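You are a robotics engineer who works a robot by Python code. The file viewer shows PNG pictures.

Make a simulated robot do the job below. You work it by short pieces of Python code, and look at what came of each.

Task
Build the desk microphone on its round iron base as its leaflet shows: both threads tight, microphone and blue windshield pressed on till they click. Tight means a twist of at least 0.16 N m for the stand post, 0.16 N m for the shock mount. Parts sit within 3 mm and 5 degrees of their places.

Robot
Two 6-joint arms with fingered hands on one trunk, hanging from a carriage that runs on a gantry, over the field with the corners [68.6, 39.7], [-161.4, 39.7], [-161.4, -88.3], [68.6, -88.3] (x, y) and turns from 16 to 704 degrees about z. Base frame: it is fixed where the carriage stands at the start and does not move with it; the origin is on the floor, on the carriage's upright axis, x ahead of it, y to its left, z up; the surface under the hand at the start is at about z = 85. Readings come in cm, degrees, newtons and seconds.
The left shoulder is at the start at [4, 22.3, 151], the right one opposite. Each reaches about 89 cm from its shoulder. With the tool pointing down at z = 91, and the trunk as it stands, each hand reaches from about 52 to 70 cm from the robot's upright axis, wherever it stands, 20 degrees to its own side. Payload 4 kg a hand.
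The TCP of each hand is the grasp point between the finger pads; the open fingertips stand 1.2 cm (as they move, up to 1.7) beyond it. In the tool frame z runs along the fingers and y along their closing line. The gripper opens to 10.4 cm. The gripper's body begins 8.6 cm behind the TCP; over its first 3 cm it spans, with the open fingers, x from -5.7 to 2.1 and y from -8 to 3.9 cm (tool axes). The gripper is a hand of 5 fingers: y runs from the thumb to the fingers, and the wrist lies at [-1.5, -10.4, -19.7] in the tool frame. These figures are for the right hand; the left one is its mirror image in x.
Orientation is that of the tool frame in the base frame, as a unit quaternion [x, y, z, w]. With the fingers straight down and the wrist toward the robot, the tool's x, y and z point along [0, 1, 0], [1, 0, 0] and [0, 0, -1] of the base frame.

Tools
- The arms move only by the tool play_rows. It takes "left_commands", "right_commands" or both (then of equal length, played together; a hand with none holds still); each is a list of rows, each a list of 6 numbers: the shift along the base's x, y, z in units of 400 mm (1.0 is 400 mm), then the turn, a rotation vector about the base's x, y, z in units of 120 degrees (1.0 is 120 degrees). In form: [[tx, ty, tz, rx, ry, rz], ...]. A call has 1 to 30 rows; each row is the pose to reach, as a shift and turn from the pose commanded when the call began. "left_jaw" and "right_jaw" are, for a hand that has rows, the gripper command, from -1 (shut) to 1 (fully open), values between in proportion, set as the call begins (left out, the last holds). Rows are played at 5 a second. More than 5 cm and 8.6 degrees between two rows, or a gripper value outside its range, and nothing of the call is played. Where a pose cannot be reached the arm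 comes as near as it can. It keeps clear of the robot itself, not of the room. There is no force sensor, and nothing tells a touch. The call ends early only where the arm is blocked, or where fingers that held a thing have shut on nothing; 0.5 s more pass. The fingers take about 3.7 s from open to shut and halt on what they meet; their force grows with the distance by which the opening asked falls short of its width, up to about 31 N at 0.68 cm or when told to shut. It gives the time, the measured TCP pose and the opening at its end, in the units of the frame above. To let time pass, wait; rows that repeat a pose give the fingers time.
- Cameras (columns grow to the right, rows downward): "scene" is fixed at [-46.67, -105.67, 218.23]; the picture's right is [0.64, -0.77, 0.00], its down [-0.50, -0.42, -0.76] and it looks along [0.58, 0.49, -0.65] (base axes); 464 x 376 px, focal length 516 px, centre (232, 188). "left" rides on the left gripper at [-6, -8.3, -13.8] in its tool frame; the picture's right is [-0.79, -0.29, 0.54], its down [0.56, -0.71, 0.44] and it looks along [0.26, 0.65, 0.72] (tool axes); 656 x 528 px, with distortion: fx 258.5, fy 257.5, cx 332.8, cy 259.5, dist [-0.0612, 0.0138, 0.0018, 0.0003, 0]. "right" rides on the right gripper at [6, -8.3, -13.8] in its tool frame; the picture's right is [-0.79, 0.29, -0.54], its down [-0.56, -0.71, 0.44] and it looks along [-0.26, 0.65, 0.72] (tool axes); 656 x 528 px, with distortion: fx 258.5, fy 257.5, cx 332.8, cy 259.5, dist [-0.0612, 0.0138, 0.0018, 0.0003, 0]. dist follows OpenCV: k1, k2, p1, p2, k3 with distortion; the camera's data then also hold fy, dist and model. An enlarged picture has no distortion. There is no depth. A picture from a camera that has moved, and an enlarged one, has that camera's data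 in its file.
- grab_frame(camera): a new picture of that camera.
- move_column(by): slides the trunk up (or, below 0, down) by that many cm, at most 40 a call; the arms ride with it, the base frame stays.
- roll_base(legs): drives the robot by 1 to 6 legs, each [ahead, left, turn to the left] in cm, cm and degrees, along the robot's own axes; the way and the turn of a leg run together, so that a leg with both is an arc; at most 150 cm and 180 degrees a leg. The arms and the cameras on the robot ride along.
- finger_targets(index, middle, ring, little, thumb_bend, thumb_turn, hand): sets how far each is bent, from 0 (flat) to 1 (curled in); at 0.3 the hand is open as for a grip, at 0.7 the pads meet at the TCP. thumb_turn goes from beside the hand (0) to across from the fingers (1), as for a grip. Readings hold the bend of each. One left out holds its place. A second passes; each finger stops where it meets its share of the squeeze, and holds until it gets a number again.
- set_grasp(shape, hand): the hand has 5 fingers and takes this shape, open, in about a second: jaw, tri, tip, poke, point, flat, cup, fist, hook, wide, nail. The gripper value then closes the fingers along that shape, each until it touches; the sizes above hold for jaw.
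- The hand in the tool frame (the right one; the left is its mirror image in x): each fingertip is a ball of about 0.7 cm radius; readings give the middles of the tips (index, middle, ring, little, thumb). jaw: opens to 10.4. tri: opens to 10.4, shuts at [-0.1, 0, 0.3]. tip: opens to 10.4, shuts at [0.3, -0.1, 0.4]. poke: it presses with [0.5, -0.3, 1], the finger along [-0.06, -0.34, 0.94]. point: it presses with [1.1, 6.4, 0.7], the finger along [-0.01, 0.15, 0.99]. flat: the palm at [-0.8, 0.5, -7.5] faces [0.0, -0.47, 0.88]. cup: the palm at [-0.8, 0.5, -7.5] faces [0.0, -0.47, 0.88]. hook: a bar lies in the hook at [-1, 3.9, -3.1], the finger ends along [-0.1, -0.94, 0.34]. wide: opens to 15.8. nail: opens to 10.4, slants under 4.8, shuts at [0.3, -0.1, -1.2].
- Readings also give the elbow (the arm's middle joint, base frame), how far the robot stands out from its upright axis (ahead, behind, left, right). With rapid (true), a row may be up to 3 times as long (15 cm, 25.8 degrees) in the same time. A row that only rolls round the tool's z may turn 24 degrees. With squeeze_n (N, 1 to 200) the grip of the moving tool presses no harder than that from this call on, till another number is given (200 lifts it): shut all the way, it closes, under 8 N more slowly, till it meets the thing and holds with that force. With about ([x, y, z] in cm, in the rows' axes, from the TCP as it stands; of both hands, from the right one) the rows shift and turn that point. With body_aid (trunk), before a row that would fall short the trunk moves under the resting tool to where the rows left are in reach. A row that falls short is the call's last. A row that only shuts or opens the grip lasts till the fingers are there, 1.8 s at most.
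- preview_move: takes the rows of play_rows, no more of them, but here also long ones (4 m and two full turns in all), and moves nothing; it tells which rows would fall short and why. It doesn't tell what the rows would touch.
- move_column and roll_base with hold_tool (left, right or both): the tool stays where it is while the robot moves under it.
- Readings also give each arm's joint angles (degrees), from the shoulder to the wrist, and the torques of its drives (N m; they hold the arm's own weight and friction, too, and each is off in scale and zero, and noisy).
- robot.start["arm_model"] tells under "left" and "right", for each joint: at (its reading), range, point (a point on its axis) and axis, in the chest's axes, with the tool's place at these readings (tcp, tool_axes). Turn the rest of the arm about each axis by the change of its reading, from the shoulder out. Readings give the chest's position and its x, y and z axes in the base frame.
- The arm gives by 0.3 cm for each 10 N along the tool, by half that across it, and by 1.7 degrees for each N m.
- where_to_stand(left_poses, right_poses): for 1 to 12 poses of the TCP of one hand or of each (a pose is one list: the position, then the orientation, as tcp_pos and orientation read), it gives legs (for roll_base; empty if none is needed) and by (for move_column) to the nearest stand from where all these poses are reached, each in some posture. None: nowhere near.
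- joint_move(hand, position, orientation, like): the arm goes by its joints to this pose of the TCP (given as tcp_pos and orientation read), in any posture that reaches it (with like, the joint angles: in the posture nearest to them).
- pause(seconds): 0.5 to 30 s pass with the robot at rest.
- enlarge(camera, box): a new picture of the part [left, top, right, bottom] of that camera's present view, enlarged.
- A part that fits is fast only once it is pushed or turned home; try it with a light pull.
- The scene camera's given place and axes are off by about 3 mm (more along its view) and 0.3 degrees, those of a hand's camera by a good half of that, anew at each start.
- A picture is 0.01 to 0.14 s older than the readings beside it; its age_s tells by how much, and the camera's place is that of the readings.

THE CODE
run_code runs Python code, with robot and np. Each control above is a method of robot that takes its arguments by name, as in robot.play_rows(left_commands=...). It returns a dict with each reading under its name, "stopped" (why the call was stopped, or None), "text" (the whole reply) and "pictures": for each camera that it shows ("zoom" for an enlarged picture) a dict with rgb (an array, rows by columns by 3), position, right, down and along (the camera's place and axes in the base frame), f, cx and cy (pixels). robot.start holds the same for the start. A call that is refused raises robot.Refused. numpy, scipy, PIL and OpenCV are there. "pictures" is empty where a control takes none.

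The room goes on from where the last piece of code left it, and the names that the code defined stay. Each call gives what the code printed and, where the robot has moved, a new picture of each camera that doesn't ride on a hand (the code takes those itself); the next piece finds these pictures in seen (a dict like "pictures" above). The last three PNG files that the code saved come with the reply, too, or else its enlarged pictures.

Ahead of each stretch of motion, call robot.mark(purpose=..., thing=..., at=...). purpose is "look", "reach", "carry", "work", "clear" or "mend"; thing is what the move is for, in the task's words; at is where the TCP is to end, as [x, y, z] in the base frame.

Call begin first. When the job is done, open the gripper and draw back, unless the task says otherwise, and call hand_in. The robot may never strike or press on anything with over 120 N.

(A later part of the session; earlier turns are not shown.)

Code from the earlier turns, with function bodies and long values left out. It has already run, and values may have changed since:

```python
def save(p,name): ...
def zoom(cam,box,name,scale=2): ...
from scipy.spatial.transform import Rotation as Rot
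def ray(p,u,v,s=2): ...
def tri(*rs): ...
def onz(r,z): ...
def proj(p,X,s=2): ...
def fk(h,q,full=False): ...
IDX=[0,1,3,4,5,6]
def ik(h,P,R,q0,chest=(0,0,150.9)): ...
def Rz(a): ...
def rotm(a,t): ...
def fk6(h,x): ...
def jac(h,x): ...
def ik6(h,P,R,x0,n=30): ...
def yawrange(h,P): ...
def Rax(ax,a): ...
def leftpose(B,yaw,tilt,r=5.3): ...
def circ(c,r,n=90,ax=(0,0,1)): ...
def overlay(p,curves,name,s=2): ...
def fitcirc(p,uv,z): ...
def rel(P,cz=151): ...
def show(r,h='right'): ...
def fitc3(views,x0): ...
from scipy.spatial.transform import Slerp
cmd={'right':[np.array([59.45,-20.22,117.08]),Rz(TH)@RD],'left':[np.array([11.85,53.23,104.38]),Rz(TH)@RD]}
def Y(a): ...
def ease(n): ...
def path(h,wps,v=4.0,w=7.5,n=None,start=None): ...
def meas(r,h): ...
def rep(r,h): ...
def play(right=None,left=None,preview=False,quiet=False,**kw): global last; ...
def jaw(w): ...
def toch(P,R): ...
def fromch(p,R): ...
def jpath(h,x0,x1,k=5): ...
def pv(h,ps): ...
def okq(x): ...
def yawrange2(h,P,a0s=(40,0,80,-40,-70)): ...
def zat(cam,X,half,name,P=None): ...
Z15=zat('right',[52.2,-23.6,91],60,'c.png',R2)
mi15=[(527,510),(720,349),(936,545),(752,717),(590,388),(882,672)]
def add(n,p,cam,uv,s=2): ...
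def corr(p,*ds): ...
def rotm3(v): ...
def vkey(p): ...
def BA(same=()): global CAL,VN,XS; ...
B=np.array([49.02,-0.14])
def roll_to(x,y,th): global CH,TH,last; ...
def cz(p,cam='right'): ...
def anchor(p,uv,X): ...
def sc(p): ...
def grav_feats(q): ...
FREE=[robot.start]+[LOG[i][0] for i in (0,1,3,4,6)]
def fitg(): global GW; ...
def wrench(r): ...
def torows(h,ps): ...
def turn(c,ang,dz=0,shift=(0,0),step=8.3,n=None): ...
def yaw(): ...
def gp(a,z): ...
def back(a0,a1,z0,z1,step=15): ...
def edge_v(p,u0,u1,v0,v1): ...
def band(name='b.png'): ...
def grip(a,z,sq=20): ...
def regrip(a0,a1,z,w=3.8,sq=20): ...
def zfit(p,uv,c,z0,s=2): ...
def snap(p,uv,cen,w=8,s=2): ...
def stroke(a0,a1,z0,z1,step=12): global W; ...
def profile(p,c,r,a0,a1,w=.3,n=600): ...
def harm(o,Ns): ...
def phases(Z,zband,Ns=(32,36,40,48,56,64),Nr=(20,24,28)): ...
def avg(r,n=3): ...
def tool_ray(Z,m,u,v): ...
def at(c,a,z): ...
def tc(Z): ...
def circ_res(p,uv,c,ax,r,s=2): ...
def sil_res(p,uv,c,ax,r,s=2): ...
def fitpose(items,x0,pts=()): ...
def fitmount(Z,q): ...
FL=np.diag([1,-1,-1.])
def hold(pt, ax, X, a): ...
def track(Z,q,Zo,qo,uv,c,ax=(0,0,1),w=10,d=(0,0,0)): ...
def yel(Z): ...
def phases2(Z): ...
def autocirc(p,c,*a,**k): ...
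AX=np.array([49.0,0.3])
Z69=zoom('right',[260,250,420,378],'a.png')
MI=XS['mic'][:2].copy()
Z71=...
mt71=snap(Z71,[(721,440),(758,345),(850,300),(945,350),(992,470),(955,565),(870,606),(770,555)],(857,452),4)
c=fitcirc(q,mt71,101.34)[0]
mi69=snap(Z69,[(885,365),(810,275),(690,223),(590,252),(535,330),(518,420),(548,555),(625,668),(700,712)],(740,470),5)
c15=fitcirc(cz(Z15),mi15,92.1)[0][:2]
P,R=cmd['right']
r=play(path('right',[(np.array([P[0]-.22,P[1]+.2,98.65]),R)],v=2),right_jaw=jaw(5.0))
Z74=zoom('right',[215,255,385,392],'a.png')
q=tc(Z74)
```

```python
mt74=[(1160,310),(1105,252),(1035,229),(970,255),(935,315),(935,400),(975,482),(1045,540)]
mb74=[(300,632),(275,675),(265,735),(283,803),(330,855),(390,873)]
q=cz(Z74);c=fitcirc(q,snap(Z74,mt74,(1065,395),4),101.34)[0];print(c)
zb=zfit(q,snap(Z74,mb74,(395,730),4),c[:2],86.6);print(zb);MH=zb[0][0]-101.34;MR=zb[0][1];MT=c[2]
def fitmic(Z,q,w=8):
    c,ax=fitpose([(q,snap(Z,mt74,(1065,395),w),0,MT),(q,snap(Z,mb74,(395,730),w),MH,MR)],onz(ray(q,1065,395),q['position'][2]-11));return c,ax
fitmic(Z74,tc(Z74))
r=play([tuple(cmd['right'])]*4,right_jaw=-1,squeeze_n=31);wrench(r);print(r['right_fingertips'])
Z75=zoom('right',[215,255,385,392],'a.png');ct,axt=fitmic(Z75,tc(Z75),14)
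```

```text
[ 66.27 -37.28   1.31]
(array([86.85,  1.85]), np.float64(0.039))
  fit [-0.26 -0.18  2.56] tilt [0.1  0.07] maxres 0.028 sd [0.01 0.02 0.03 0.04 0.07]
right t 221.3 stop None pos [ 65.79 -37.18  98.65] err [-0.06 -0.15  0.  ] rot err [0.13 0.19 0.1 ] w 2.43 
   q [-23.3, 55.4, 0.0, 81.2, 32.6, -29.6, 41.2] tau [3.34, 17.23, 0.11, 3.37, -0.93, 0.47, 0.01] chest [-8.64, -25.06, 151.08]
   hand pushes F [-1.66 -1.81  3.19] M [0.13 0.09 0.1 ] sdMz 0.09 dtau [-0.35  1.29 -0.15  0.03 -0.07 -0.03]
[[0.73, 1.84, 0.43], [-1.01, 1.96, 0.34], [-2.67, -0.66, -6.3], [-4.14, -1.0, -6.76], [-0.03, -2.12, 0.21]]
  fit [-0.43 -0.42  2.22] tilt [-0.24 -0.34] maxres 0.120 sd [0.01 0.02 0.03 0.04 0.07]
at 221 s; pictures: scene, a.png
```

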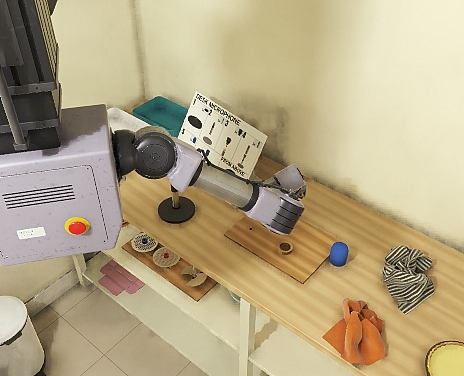

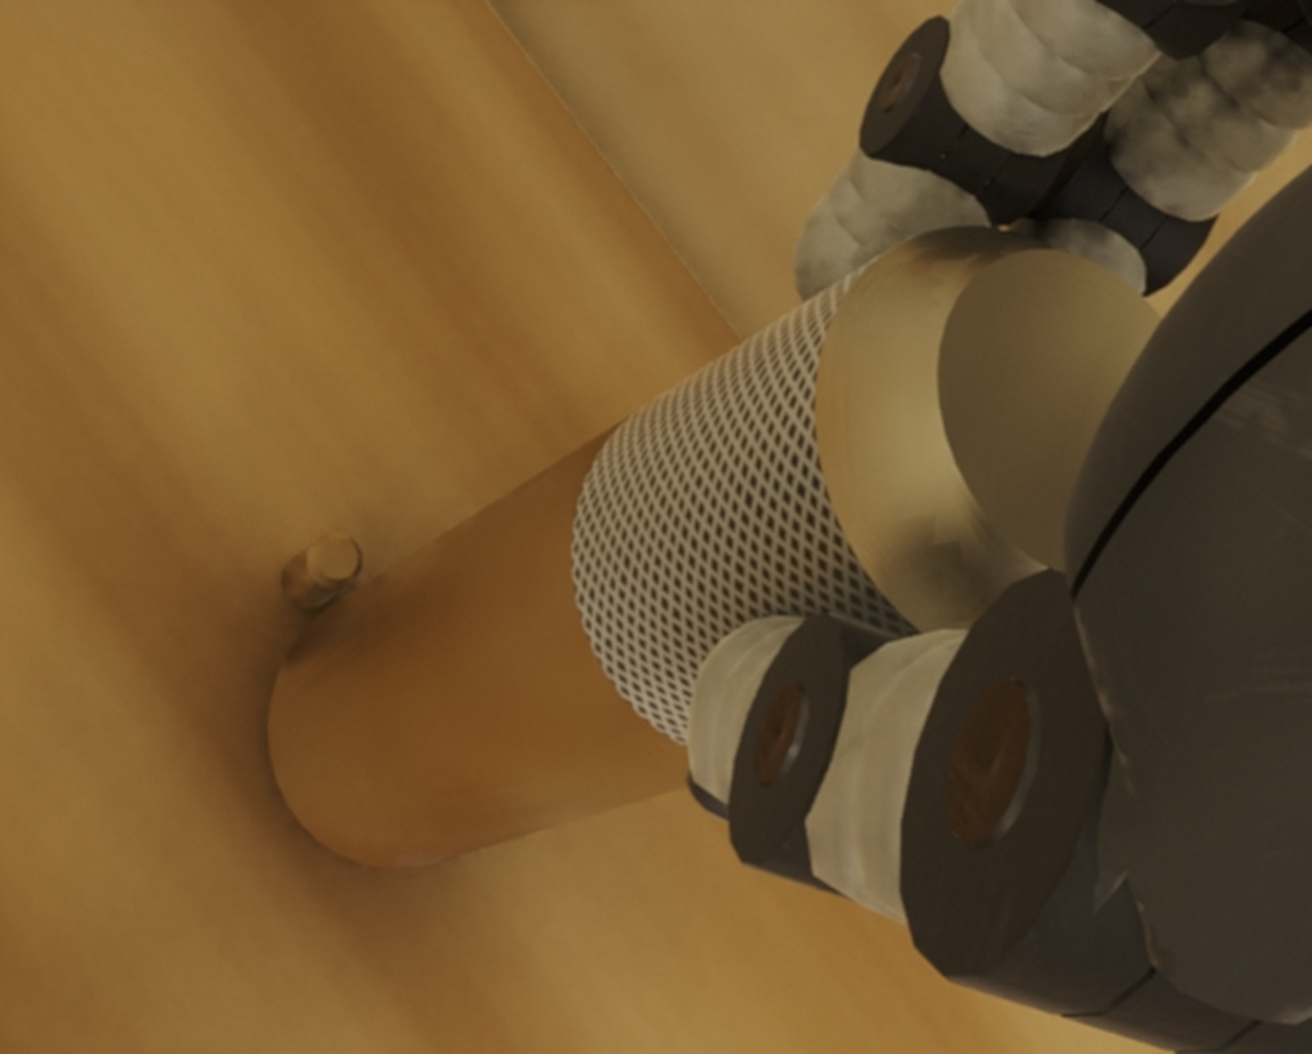

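```python
mt74=[(1150,312),(1105,268),(1043,249),(980,275),(944,335),(942,420),(980,503),(1040,560)]
mb74=[(300,633),(278,675),(268,730),(286,798),(333,850),(392,868)]
ct,axt=fitmic(Z75,tc(Z75),5)
AX=np.array([49.15,0.35]);P,R=cmd['right']
micb=ct-15.04*axt;tgt=hold(micb,axt,[*AX,108.3],-30)
ps=path('right',[(P+[0,0,2.5],R),(P+[-.2,.4,6],R),(np.array([61.5,-27.5,116]),tgt[1]),(np.array([53.5,-9,121.5]),tgt[1]),tgt],v=3.6,w=7)
print(len(ps),pv('right',ps+[(tgt[0]-[0,0,5.5],tgt[1])]))
robot.mark(purpose='carry',thing='microphone',at=[49.1,0.4,116.5])
r=play(ps);wrench(r)
Z76=zoom('right',[215,255,385,392],'a.png');Z77=zoom('right',[210,310,310,390],'b.png');Z78=zat('scene',[*B,108],30,'c.png')
c,ax=fitmic(Z76,cz(Z76),6);print('mic bottom',c-15.04*ax)
```

```text
fit [-0.36 -0.01  2.59] tilt [-0.27  0.94] maxres 0.021 sd [0.02 0.02 0.03 0.04 0.07]
17 right hand would fall short: row 3, 4, 5, 6, 7, 8, 9, 10, 11, 12, 13, 14 (row 3: the arm can't take that pose from this posture; short by 0.8 cm and 0.0 degrees; another posture of the arm reaches the last pose; with body_aid the robot looks for a place from which the rows are in reach)
right t 222.8 stop None pos [ 65.24 -36.23 105.56] err [ 16.27 -36.89 -15.19] rot err [ 0.59 -0.6   0.1 ] w 2.39 
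   q [-49.1, 80.6, 0.0, 90.0, 14.3, -19.1, 89.9] tau [4.84, 13.71, -0.18, -0.08, -0.62, 0.12, 0.11] chest [-8.75, -25.21, 150.96]
   hand pushes F [ 4.93  2.61 -2.82] M [ 0.06 -0.11  0.06] sdMz 0.08 dtau [ 0.24  1.34 -0.89 -0.34  0.11  0.07]
  fit [ 65.55 -36.52 108.1 ] tilt [-0.57 -0.6 ] maxres 0.025 sd [0.03 0.01 0.03 0.07 0.03]
mic bottom [ 65.7  -36.36  93.06]
at 223 s; pictures: scene, a.png, b.png, c.png
```

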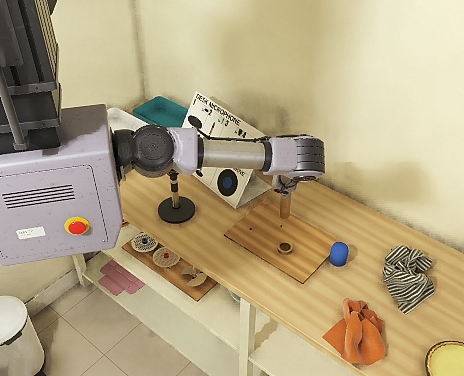

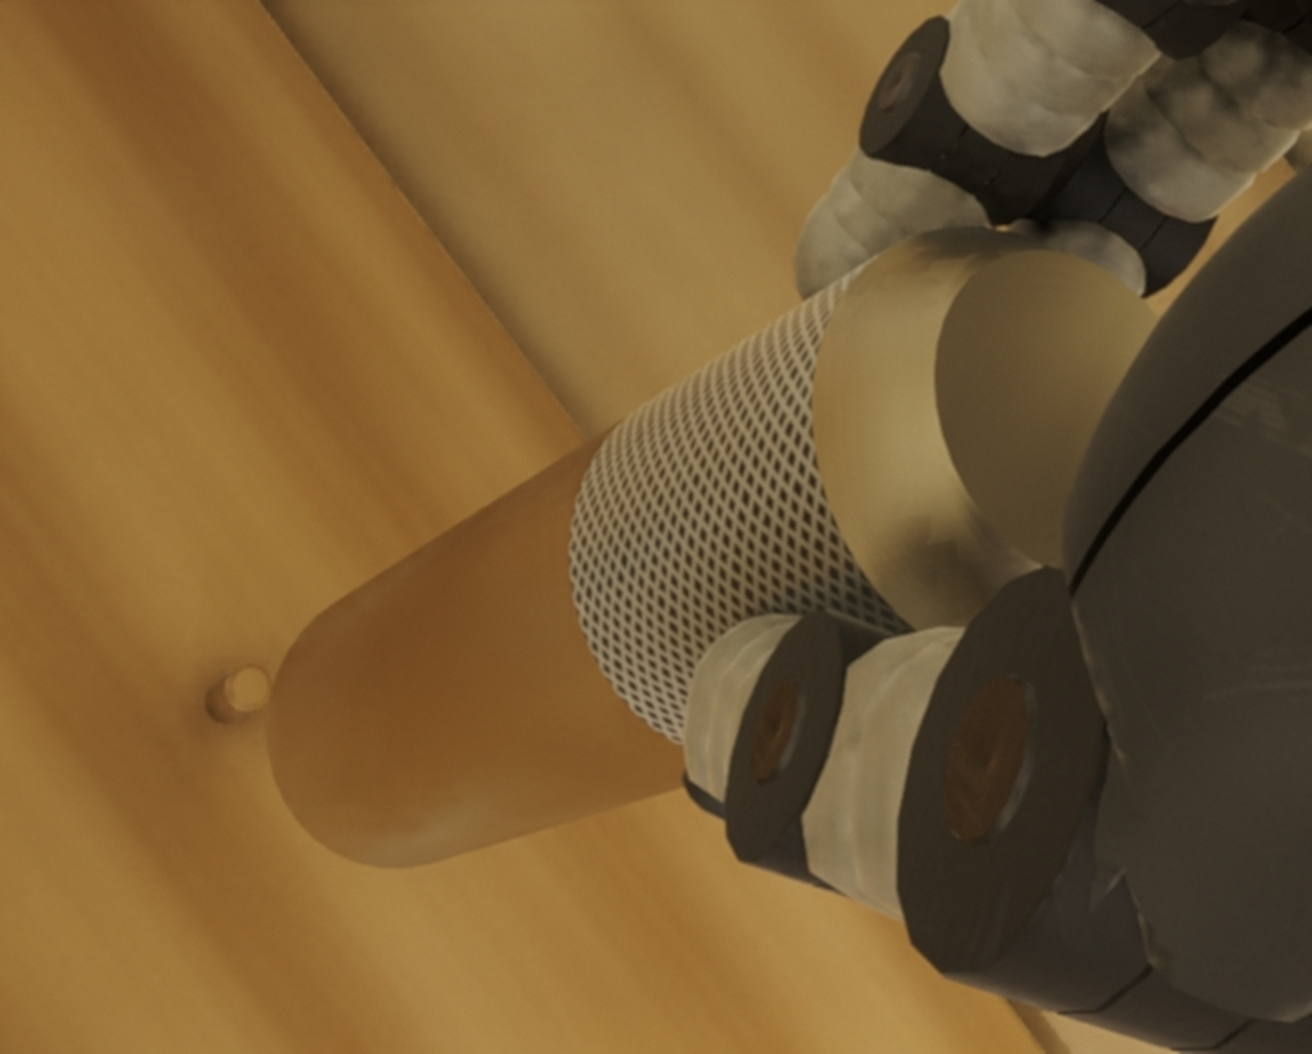

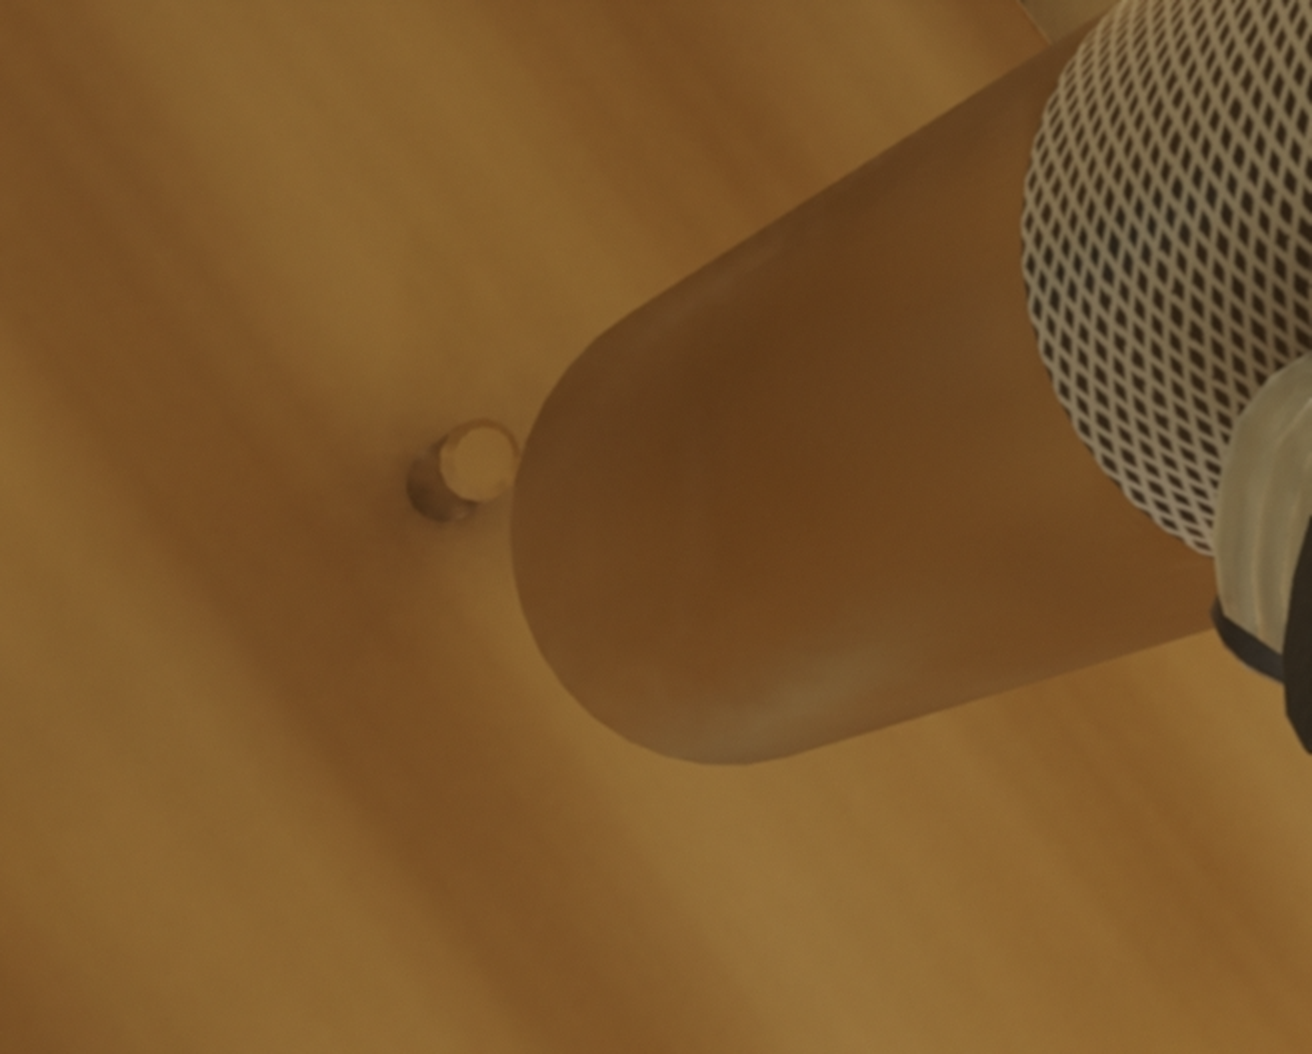

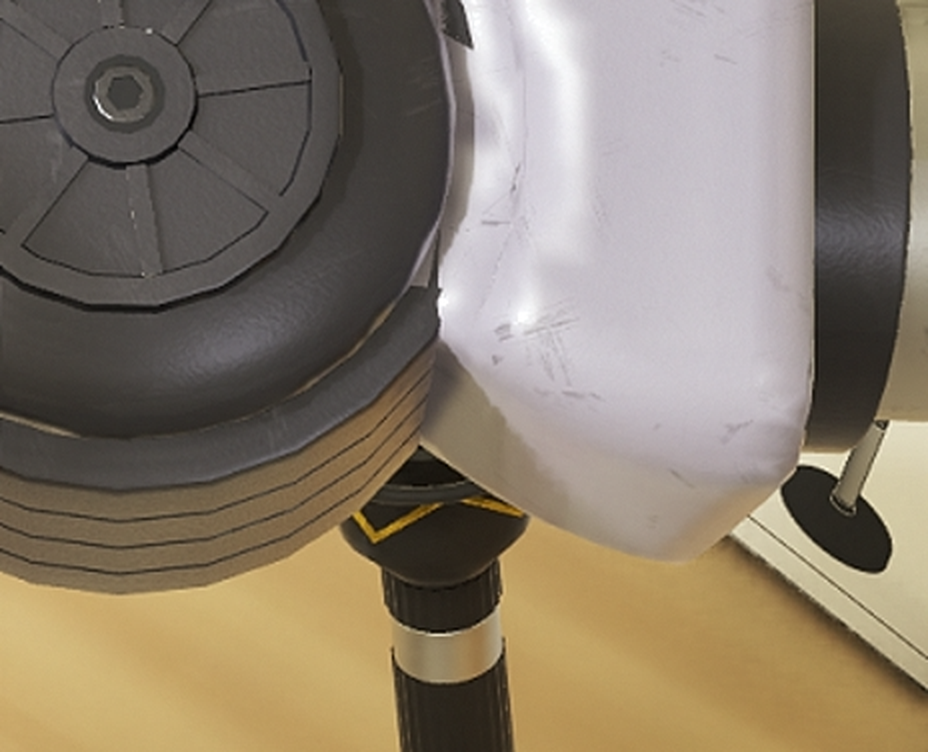

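```python
print(last['text'][:600])
cmd['right']=list(meas(last,'right'));x0=np.array(last['right_joint angles'])[IDX]
ct,axt=fitmic(Z76,tc(Z76),6);micb=ct-15.04*axt;tgt=hold(micb,axt,[*AX,108.3],-30)
def chk(ps,x=None):
    x=np.array(last['right_joint angles'])[IDX] if x is None else x
    for p,R in ps:
        x,e=ik6('right',*toch(p,R),x);print(p,x.round(0),round(e,2))
    return x
ps=path('right',[(np.array([61,-28,107.5]),tgt[1]),(np.array([56,-16.5,114.5]),tgt[1]),(np.array([52.3,-7.5,120.8]),tgt[1]),tgt],v=3.3,w=7)
chk(ps);print(len(ps),pv('right',ps+[(tgt[0]-[0,0,5.5],tgt[1])]))
```

```text
time: 222.8
left_tcp_pos: [-6.86, 47.83, 104.37]
left_orientation: [0.318, 0.948, 0.0, 0.0]
left_gripper_width: 10.4
left_shape: jaw
left_bend: [0.3, 0.3, 0.3, 0.3, 0.3, 0.98]
left_fingertips: [[-1.16, 5.83, 0.29], [0.97, 5.93, 0.36], [3.08, 5.88, -0.01], [5.51, 5.46, -1.86], [0.0, -5.93, 0.21]]
left_joint angles: [21.2, 20.5, 0.0, 77.7, 22.3, -62.7, -4.8]
left_joint torques: [16.46, 6.48, -0.46, 7.65, -0.83, 0.76, -0.02]
left_elbow: [-24.82, 10.38, 121.92]
right_tcp_pos: [65.24, -36.23, 105.56]
right_orientation: [0.552, 0.834, -0.001, -0.001]
right_gripper_width: 2.39
right_shape: tri
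right_
  fit [-0.36 -0.02  2.56] tilt [-0.3   0.87] maxres 0.025 sd [0.01 0.02 0.03 0.04 0.07]
[ 64.66 -35.15 105.69] [-51.  83.  91.  10. -19.  97.] 0.06
[ 63.51 -33.   106.09] [-54.  87.  94.   6. -21. 106.] 0.0
[ 62.13 -30.32 106.77] [-56.  91.  98.   4. -25. 112.] 0.0
[ 60.83 -27.65 107.62] [-57.  96. 102.   5. -29. 116.] 0.0
[ 59.65 -25.06 108.81] [-57.  99. 106.   7. -33. 118.] 0.01
[ 58.57 -22.58 110.3 ] [-56. 103. 109.  10. -36. 118.] 0.0
[ 57.54 -20.18 111.95] [-54. 106. 113.  13. -39. 120.] 0.0
[ 56.54 -17.79 113.63] [-53. 111. 116.  16. -41. 122.] 0.0
[ 55.54 -15.4  115.32] [-52. 116. 118.  19. -43. 125.] 0.0
[ 54.64 -13.23 117.32] [-50. 121. 120.  23. -44. 126.] 0.0
[ 53.74 -11.03 119.3 ] [-48. 127. 122.  27. -43. 129.] 0.0
[ 52.7   -8.49 120.67] [-48. 134. 122.  30. -42. 134.] 0.0
[ 51.54  -5.64 120.8 ] [-49. 143. 121.  31. -39. 141.] 0.0
[ 50.37  -2.78 120.8 ] [-51. 146. 119.  32. -36. 147.] 2.55
[ 49.43  -0.49 120.79] [-52. 146. 118.  34. -34. 152.] 5.88
[ 48.96   0.65 120.78] [-53. 146. 117.  34. -33. 154.] 7.53
16 every row is in reach
at 223 s; pictures: scene
```

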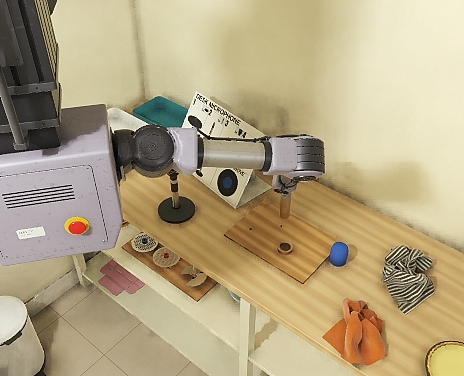

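```python
xl=np.array([-23,55,81,33,-30,41.])
x1,e=ik6('right',*toch([61.5,-28.5,107],tgt[1]),xl);print(x1,e)
p0,R0_=fromch(*fk6('right',x0)[:2]);dp=cmd['right'][0]-p0;print(dp)
first=[]
for s in (.12,.3,.5,.68,.85,1):
    p,R=fromch(*fk6('right',x0+(x1-x0)*s)[:2]);w=p+R@[-1.5,-10.4,-19.7]
    Rn=Slerp([0,1],Rot.from_matrix([cmd['right'][1],tgt[1]]))(s).as_matrix();first.append((w-Rn@[-1.5,-10.4,-19.7]+dp*(1-s),Rn))
rest=path('right',[(np.array([56,-16.5,114.5]),tgt[1]),(np.array([52.3,-7.5,120.8]),tgt[1]),tgt],v=3.3,w=7,start=first[-1])
ps=first+rest[1:]
chk(ps,xl);print(len(ps),pv('right',ps+[(tgt[0]-[0,0,5.5],tgt[1])]))
```

```text
[-28.46  64.7  103.55  24.37 -45.67  62.86] 2.2882592929001554e-05
[ 0.05 -0.11  0.2 ]
[ 64.77 -35.51 105.58] [-52.  83.  90.   9. -18.  98.] 0.07
[ 64.09 -34.32 105.66] [-55.  86.  91.   4. -19. 107.] 0.01
[ 63.34 -32.83 105.86] [-57.  90.  93.   0. -20. 114.] 0.01
[ 62.68 -31.36 106.15] [-58.  92.  95.  -0. -22. 118.] 0.0
[ 62.05 -29.87 106.54] [-59.  95.  97.   0. -24. 119.] 0.0
[ 61.5 -28.5 107. ] [-59.  97.  99.   2. -26. 120.] 0.0
[ 60.07 -25.5  108.78] [-56.  98. 105.   7. -32. 116.] 0.0
[ 58.91 -23.02 110.31] [-55. 101. 109.  10. -36. 116.] 0.01
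[ 57.78 -20.54 111.87] [-54. 106. 112.  13. -39. 118.] 0.0
[ 56.68 -18.07 113.47] [-53. 110. 115.  16. -41. 121.] 0.0
[ 55.63 -15.63 115.14] [-52. 116. 118.  19. -43. 124.] 0.0
[ 54.7  -13.41 117.15] [-50. 121. 120.  22. -44. 126.] 0.0
[ 53.8  -11.19 119.18] [-48. 126. 122.  26. -44. 128.] 0.0
[ 52.76  -8.63 120.63] [-48. 134. 122.  29. -42. 133.] 0.0
[ 51.58  -5.74 120.8 ] [-49. 142. 121.  31. -39. 141.] 0.0
[ 50.39  -2.84 120.8 ] [-51. 146. 119.  32. -36. 147.] 2.47
[ 49.44  -0.51 120.79] [-52. 146. 118.  34. -34. 152.] 5.85
[ 48.96   0.65 120.78] [-53. 146. 117.  34. -33. 154.] 7.53
18 every row is in reach
at 223 s; pictures: scene
```

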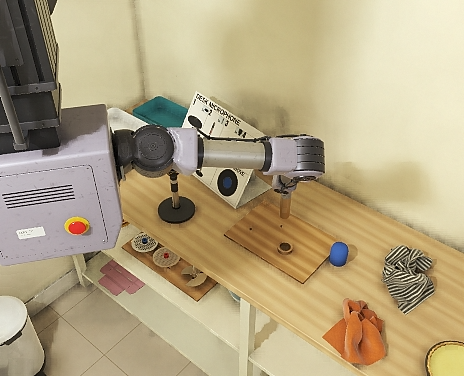

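```python
ps=[(p-[0,0,.35*(1-i/6)],R) for i,(p,R) in enumerate(first)]+rest[1:]
x=chk(ps,xl);t=pv('right',ps);print(t)
if t.startswith('every') and x[1]<40:
    r=play(ps);wrench(r)
    Z76=zoom('right',[215,255,385,392],'a.png');Z77=zoom('right',[210,310,310,390],'b.png');Z78=zat('scene',[*B,108],30,'c.png')
    c,ax=fitmic(Z76,cz(Z76),6);print('mic bottom',c-15.04*ax)
```

```text
[ 64.77 -35.51 105.23] [-45.  77.  92.  19. -23.  81.] 0.0
[ 64.09 -34.32 105.37] [-43.  76.  94.  21. -27.  78.] 0.0
[ 63.34 -32.83 105.63] [-39.  73.  97.  23. -32.  73.] 0.01
[ 62.68 -31.36 105.98] [-35.  70. 100.  24. -37.  69.] 0.0
[ 62.05 -29.87 106.43] [-31.  67. 102.  24. -41.  65.] 0.0
[ 61.5  -28.5  106.94] [-28.  64. 103.  24. -46.  63.] 0.0
[ 60.07 -25.5  108.78] [-23.  61. 108.  24. -54.  60.] 0.0
[ 58.91 -23.02 110.31] [-18.  56. 111.  23. -62.  56.] 0.01
[ 57.78 -20.54 111.87] [-12.  50. 114.  21. -71.  52.] 0.0
[ 56.68 -18.07 113.47] [ -6.  43. 116.  18. -78.  47.] 0.0
[ 55.63 -15.63 115.14] [  0.  36. 117.  14. -86.  43.] 0.0
[ 54.7  -13.41 117.15] [  6.  31. 118.  10. -92.  38.] 0.0
[ 53.8  -11.19 119.18] [ 11.  24. 118.   6. -98.  34.] 0.0
[ 52.76  -8.63 120.63] [  17.   17.  116.   -1. -101.   29.] 0.0
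[ 51.58  -5.74 120.8 ] [  20.   10.  113.   -8. -101.   25.] 0.0
[ 50.39  -2.84 120.8 ] [  23.    3.  110.  -14. -100.   23.] 0.0
[ 49.44  -0.51 120.79] [ 25.  -1. 107. -19. -99.  22.] 0.0
[ 48.96   0.65 120.78] [ 26.  -3. 105. -21. -98.  21.] 0.0
every row is in reach
right t 226.9 stop None pos [ 49.21   0.63 120.48] err [ 0.25 -0.02 -0.3 ] rot err [ 0.33 -0.08  0.1 ] w 2.39 
   q [25.5, -2.8, 0.0, 104.5, -20.3, -97.1, 21.9] tau [16.0, 1.46, -0.26, 7.83, -0.98, 0.88, 0.05] chest [-8.75, -25.22, 150.97]
   hand pushes F [-0.29 -0.35  2.96] M [0.09 0.07 0.1 ] sdMz 0.08 dtau [ 1.29  0.68  1.21 -0.06  0.22  0.01]
  fit [ 49.48   0.24 123.02] tilt [-0.14 -0.33] maxres 0.022 sd [0.03 0.01 0.03 0.07 0.03]
mic bottom [ 49.52   0.33 107.98]
at 227 s; pictures: scene, a.png, b.png, c.png
```

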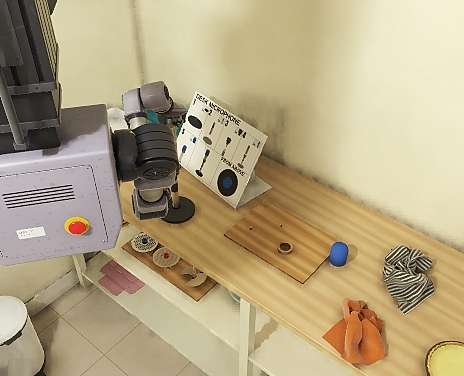

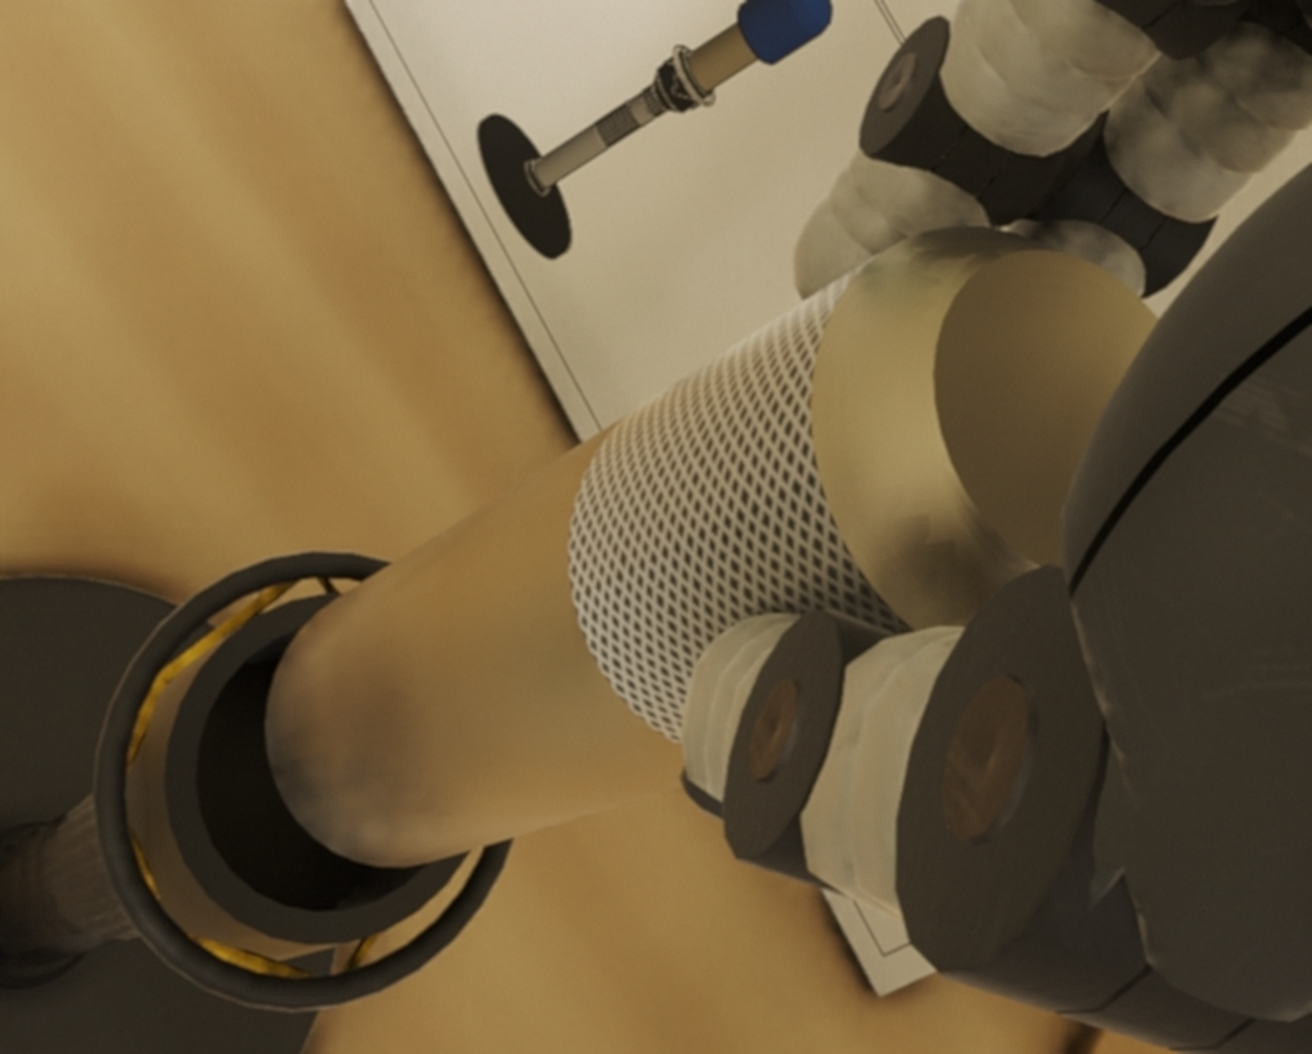

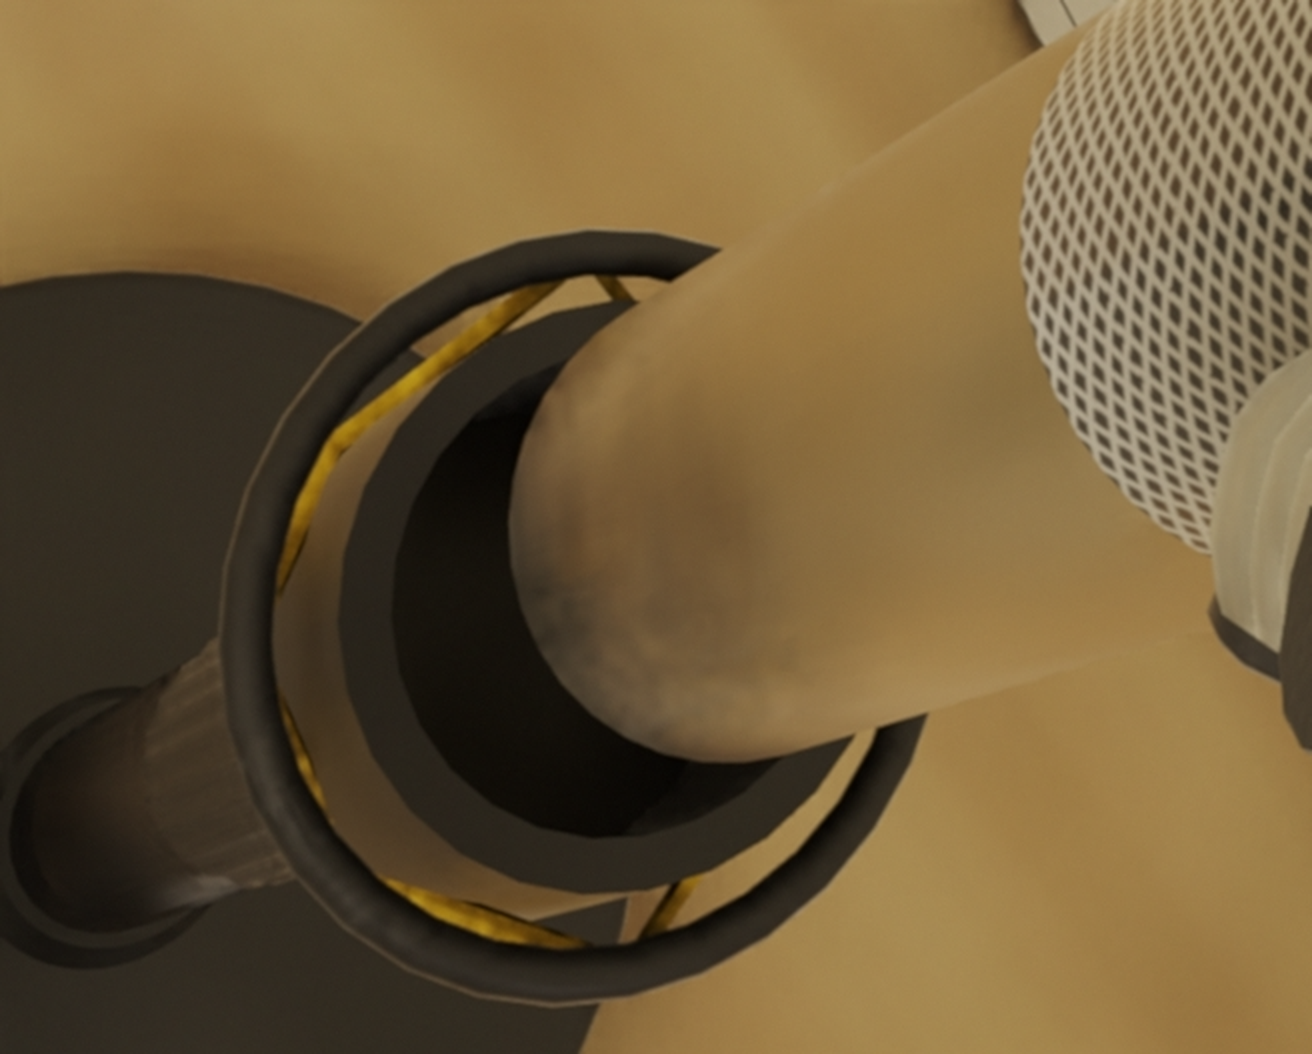

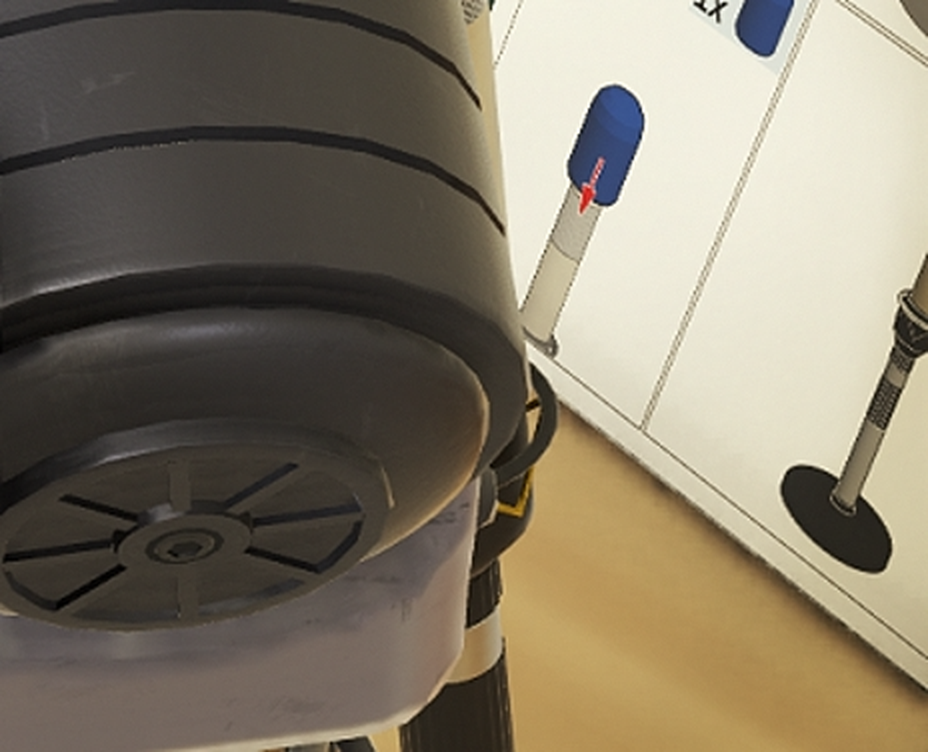

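```python
q=cz(Z77)
mi77=snap(Z77,[(540,372),(470,418),(412,505),(392,615),(418,725),(495,803),(600,837),(700,820),(765,772)],(610,600),5)
for z in (106.8,106.95,107.1): print(z,fitcirc(q,mi77,z))
mb77=snap(Z77,[(590,342),(535,410),(509,515),(530,630),(590,715),(680,759),(740,762)],(730,520),5)
for z in (108.3,108.5): print(z,fitcirc(q,mb77,z))
print(fitcirc(q,snap(Z77,[(50,755),(15,805),(12,860),(40,910),(100,933)],(110,830),4),88.15))
```

```text
106.8 (array([49.04,  0.32,  1.86]), np.float64(0.0024561844981894065))
106.95 (array([48.99,  0.33,  1.85]), np.float64(0.002442839839309041))
107.1 (array([48.94,  0.35,  1.84]), np.float64(0.002429495186334618))
108.3 (array([49.54,  0.31,  1.81]), np.float64(0.0035949461013162765))
108.5 (array([49.46,  0.34,  1.8 ]), np.float64(0.0035674077405418725))
(array([48.97,  0.37,  1.23]), np.float64(0.006721355500288073))
at 227 s; pictures: none, as the robot has not moved
```

```python
P,R=cmd['right'];R2_=rotm3([-0.3,0.05,0])@R
tp=P+R@FL@micb+[-0.47,0,-0.95]-R2_@FL@micb
r=play(path('right',[(tp+[0,0,.55],R2_),(tp,R2_)],v=.45));wrench(r);FREE.append(r)
Z76=zoom('right',[215,255,385,392],'a.png');Z79=zoom('right',[210,310,310,390],'b.png')
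c,ax=fitmic(Z76,cz(Z76),6);q=cz(Z79)
print('mic',fitcirc(q,snap(Z79,mb77,(730,520),5),c[2]-14.6),c[2]-15.04)
cc,rr,uv=autocirc(q,[49.01,.33,106.9],1.855,-80,80,w=14,fixr=True);print('cup',cc,rr)
overlay(q,[circ(cc,rr),circ(c-14.55*ax,1.8)],'b.png')
```

```text
right t 228.2 stop None pos [ 48.78   0.65 119.67] err [ 0.28 -0.07 -0.16] rot err [ 0.02 -0.01 -0.31] w 2.39 
   q [24.7, -3.7, 0.0, 104.2, -21.5, -96.4, 22.1] tau [15.27, 0.74, -0.11, 8.22, -1.0, 0.93, 0.05] chest [-8.75, -25.22, 150.96]
   hand pushes F [-0.87 -0.39  3.03] M [ 0.14 -0.03  0.1 ] sdMz 0.08 dtau [ 0.72  0.19  1.55 -0.06  0.27  0.  ]
  fit [ 49.11   0.35 122.29] tilt [0.09 0.27] maxres 0.023 sd [0.03 0.01 0.03 0.07 0.03]
mic (array([49.07,  0.28,  1.81]), np.float64(0.003782396829221879)) 107.24752428808137
cup [ 49.09   0.44 106.9 ] 1.8550648373148535
at 228 s; pictures: scene, a.png, b.png
```

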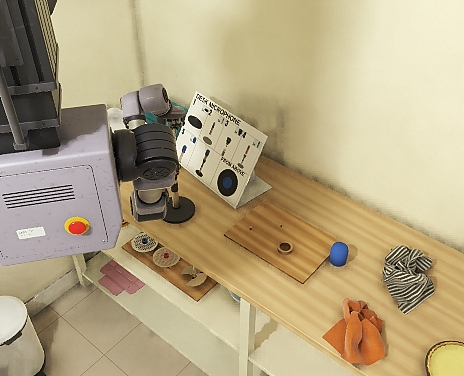

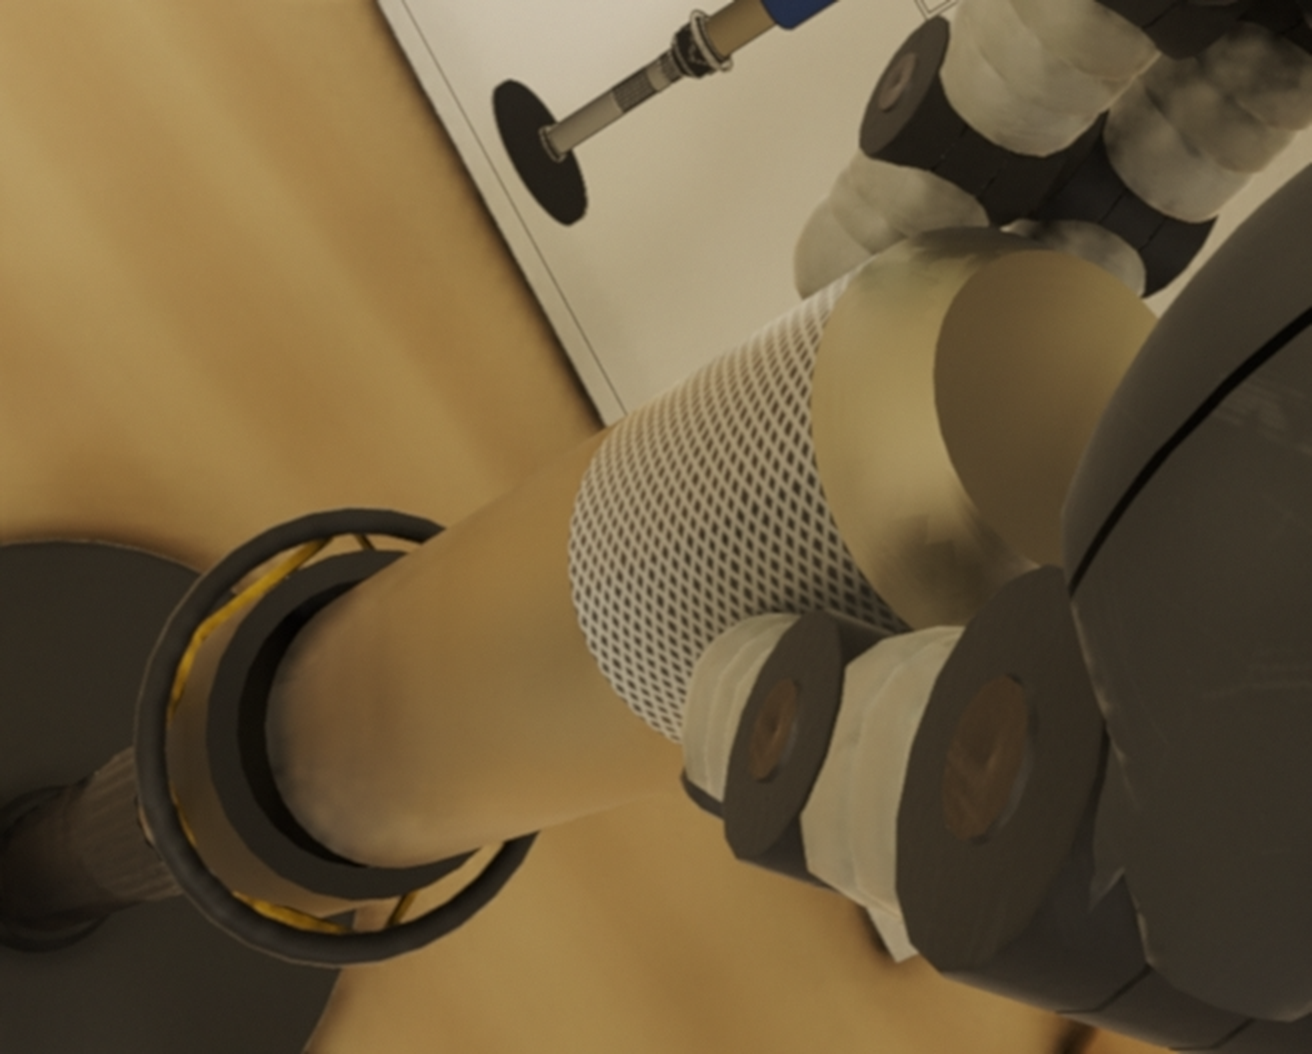

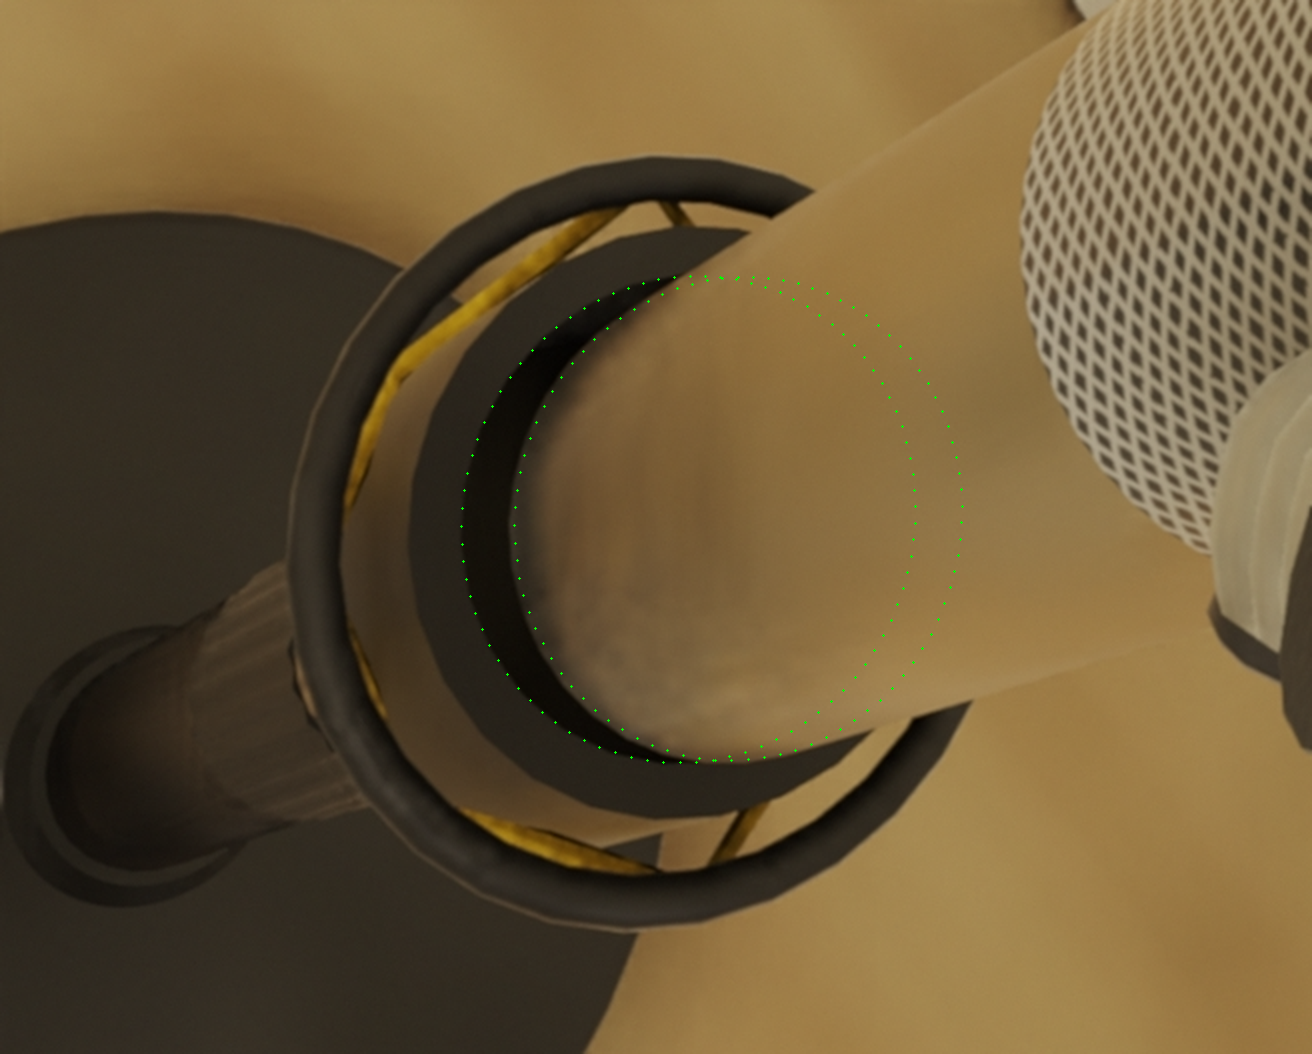

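```python
fitg();rfree=last
P,R=cmd['right'];Pm=P+[0.02,.15,0]
r=play([(Pm-[0,0,k],R) for k in (.05,.25,.55,.9,1.3,1.7,2.05,2.3)]);wrench(r)
def seemic():
    global Z76,Z79
    Z76=zoom('right',[215,255,385,392],'a.png');Z79=zoom('right',[215,300,325,388],'b.png');q=cz(Z76)
    uv=snap(Z76,mt74,(1065,395),12);zs=np.arange(116,124,.02);rs=np.array([fitcirc(q,uv,z)[0] for z in zs[::20]]);z=np.interp(-MT,-rs[:,2],zs[::20]);print('mic top',fitcirc(q,uv,z),z)
seemic()
```

```text
right t 230.1 stop None pos [ 48.83   0.85 117.31] err [ 0.31 -0.02 -0.22] rot err [-0.01  0.15 -0.31] w 2.39 
   q [22.9, -3.8, 0.0, 102.2, -21.5, -92.8, 23.4] tau [15.61, 0.28, -0.18, 7.51, -1.08, 0.98, 0.1] chest [-8.75, -25.22, 150.96]
   hand pushes F [-0.17  0.59  1.59] M [-0.05 -0.   -0.02] sdMz 0.08 dtau [ 1.12 -0.25  0.37 -0.06  0.18  0.03]
mic top (array([48.92,  0.61,  1.31]), np.float64(0.03311092362757351)) 120.40723099010098
at 230 s; pictures: scene, a.png, b.png
```

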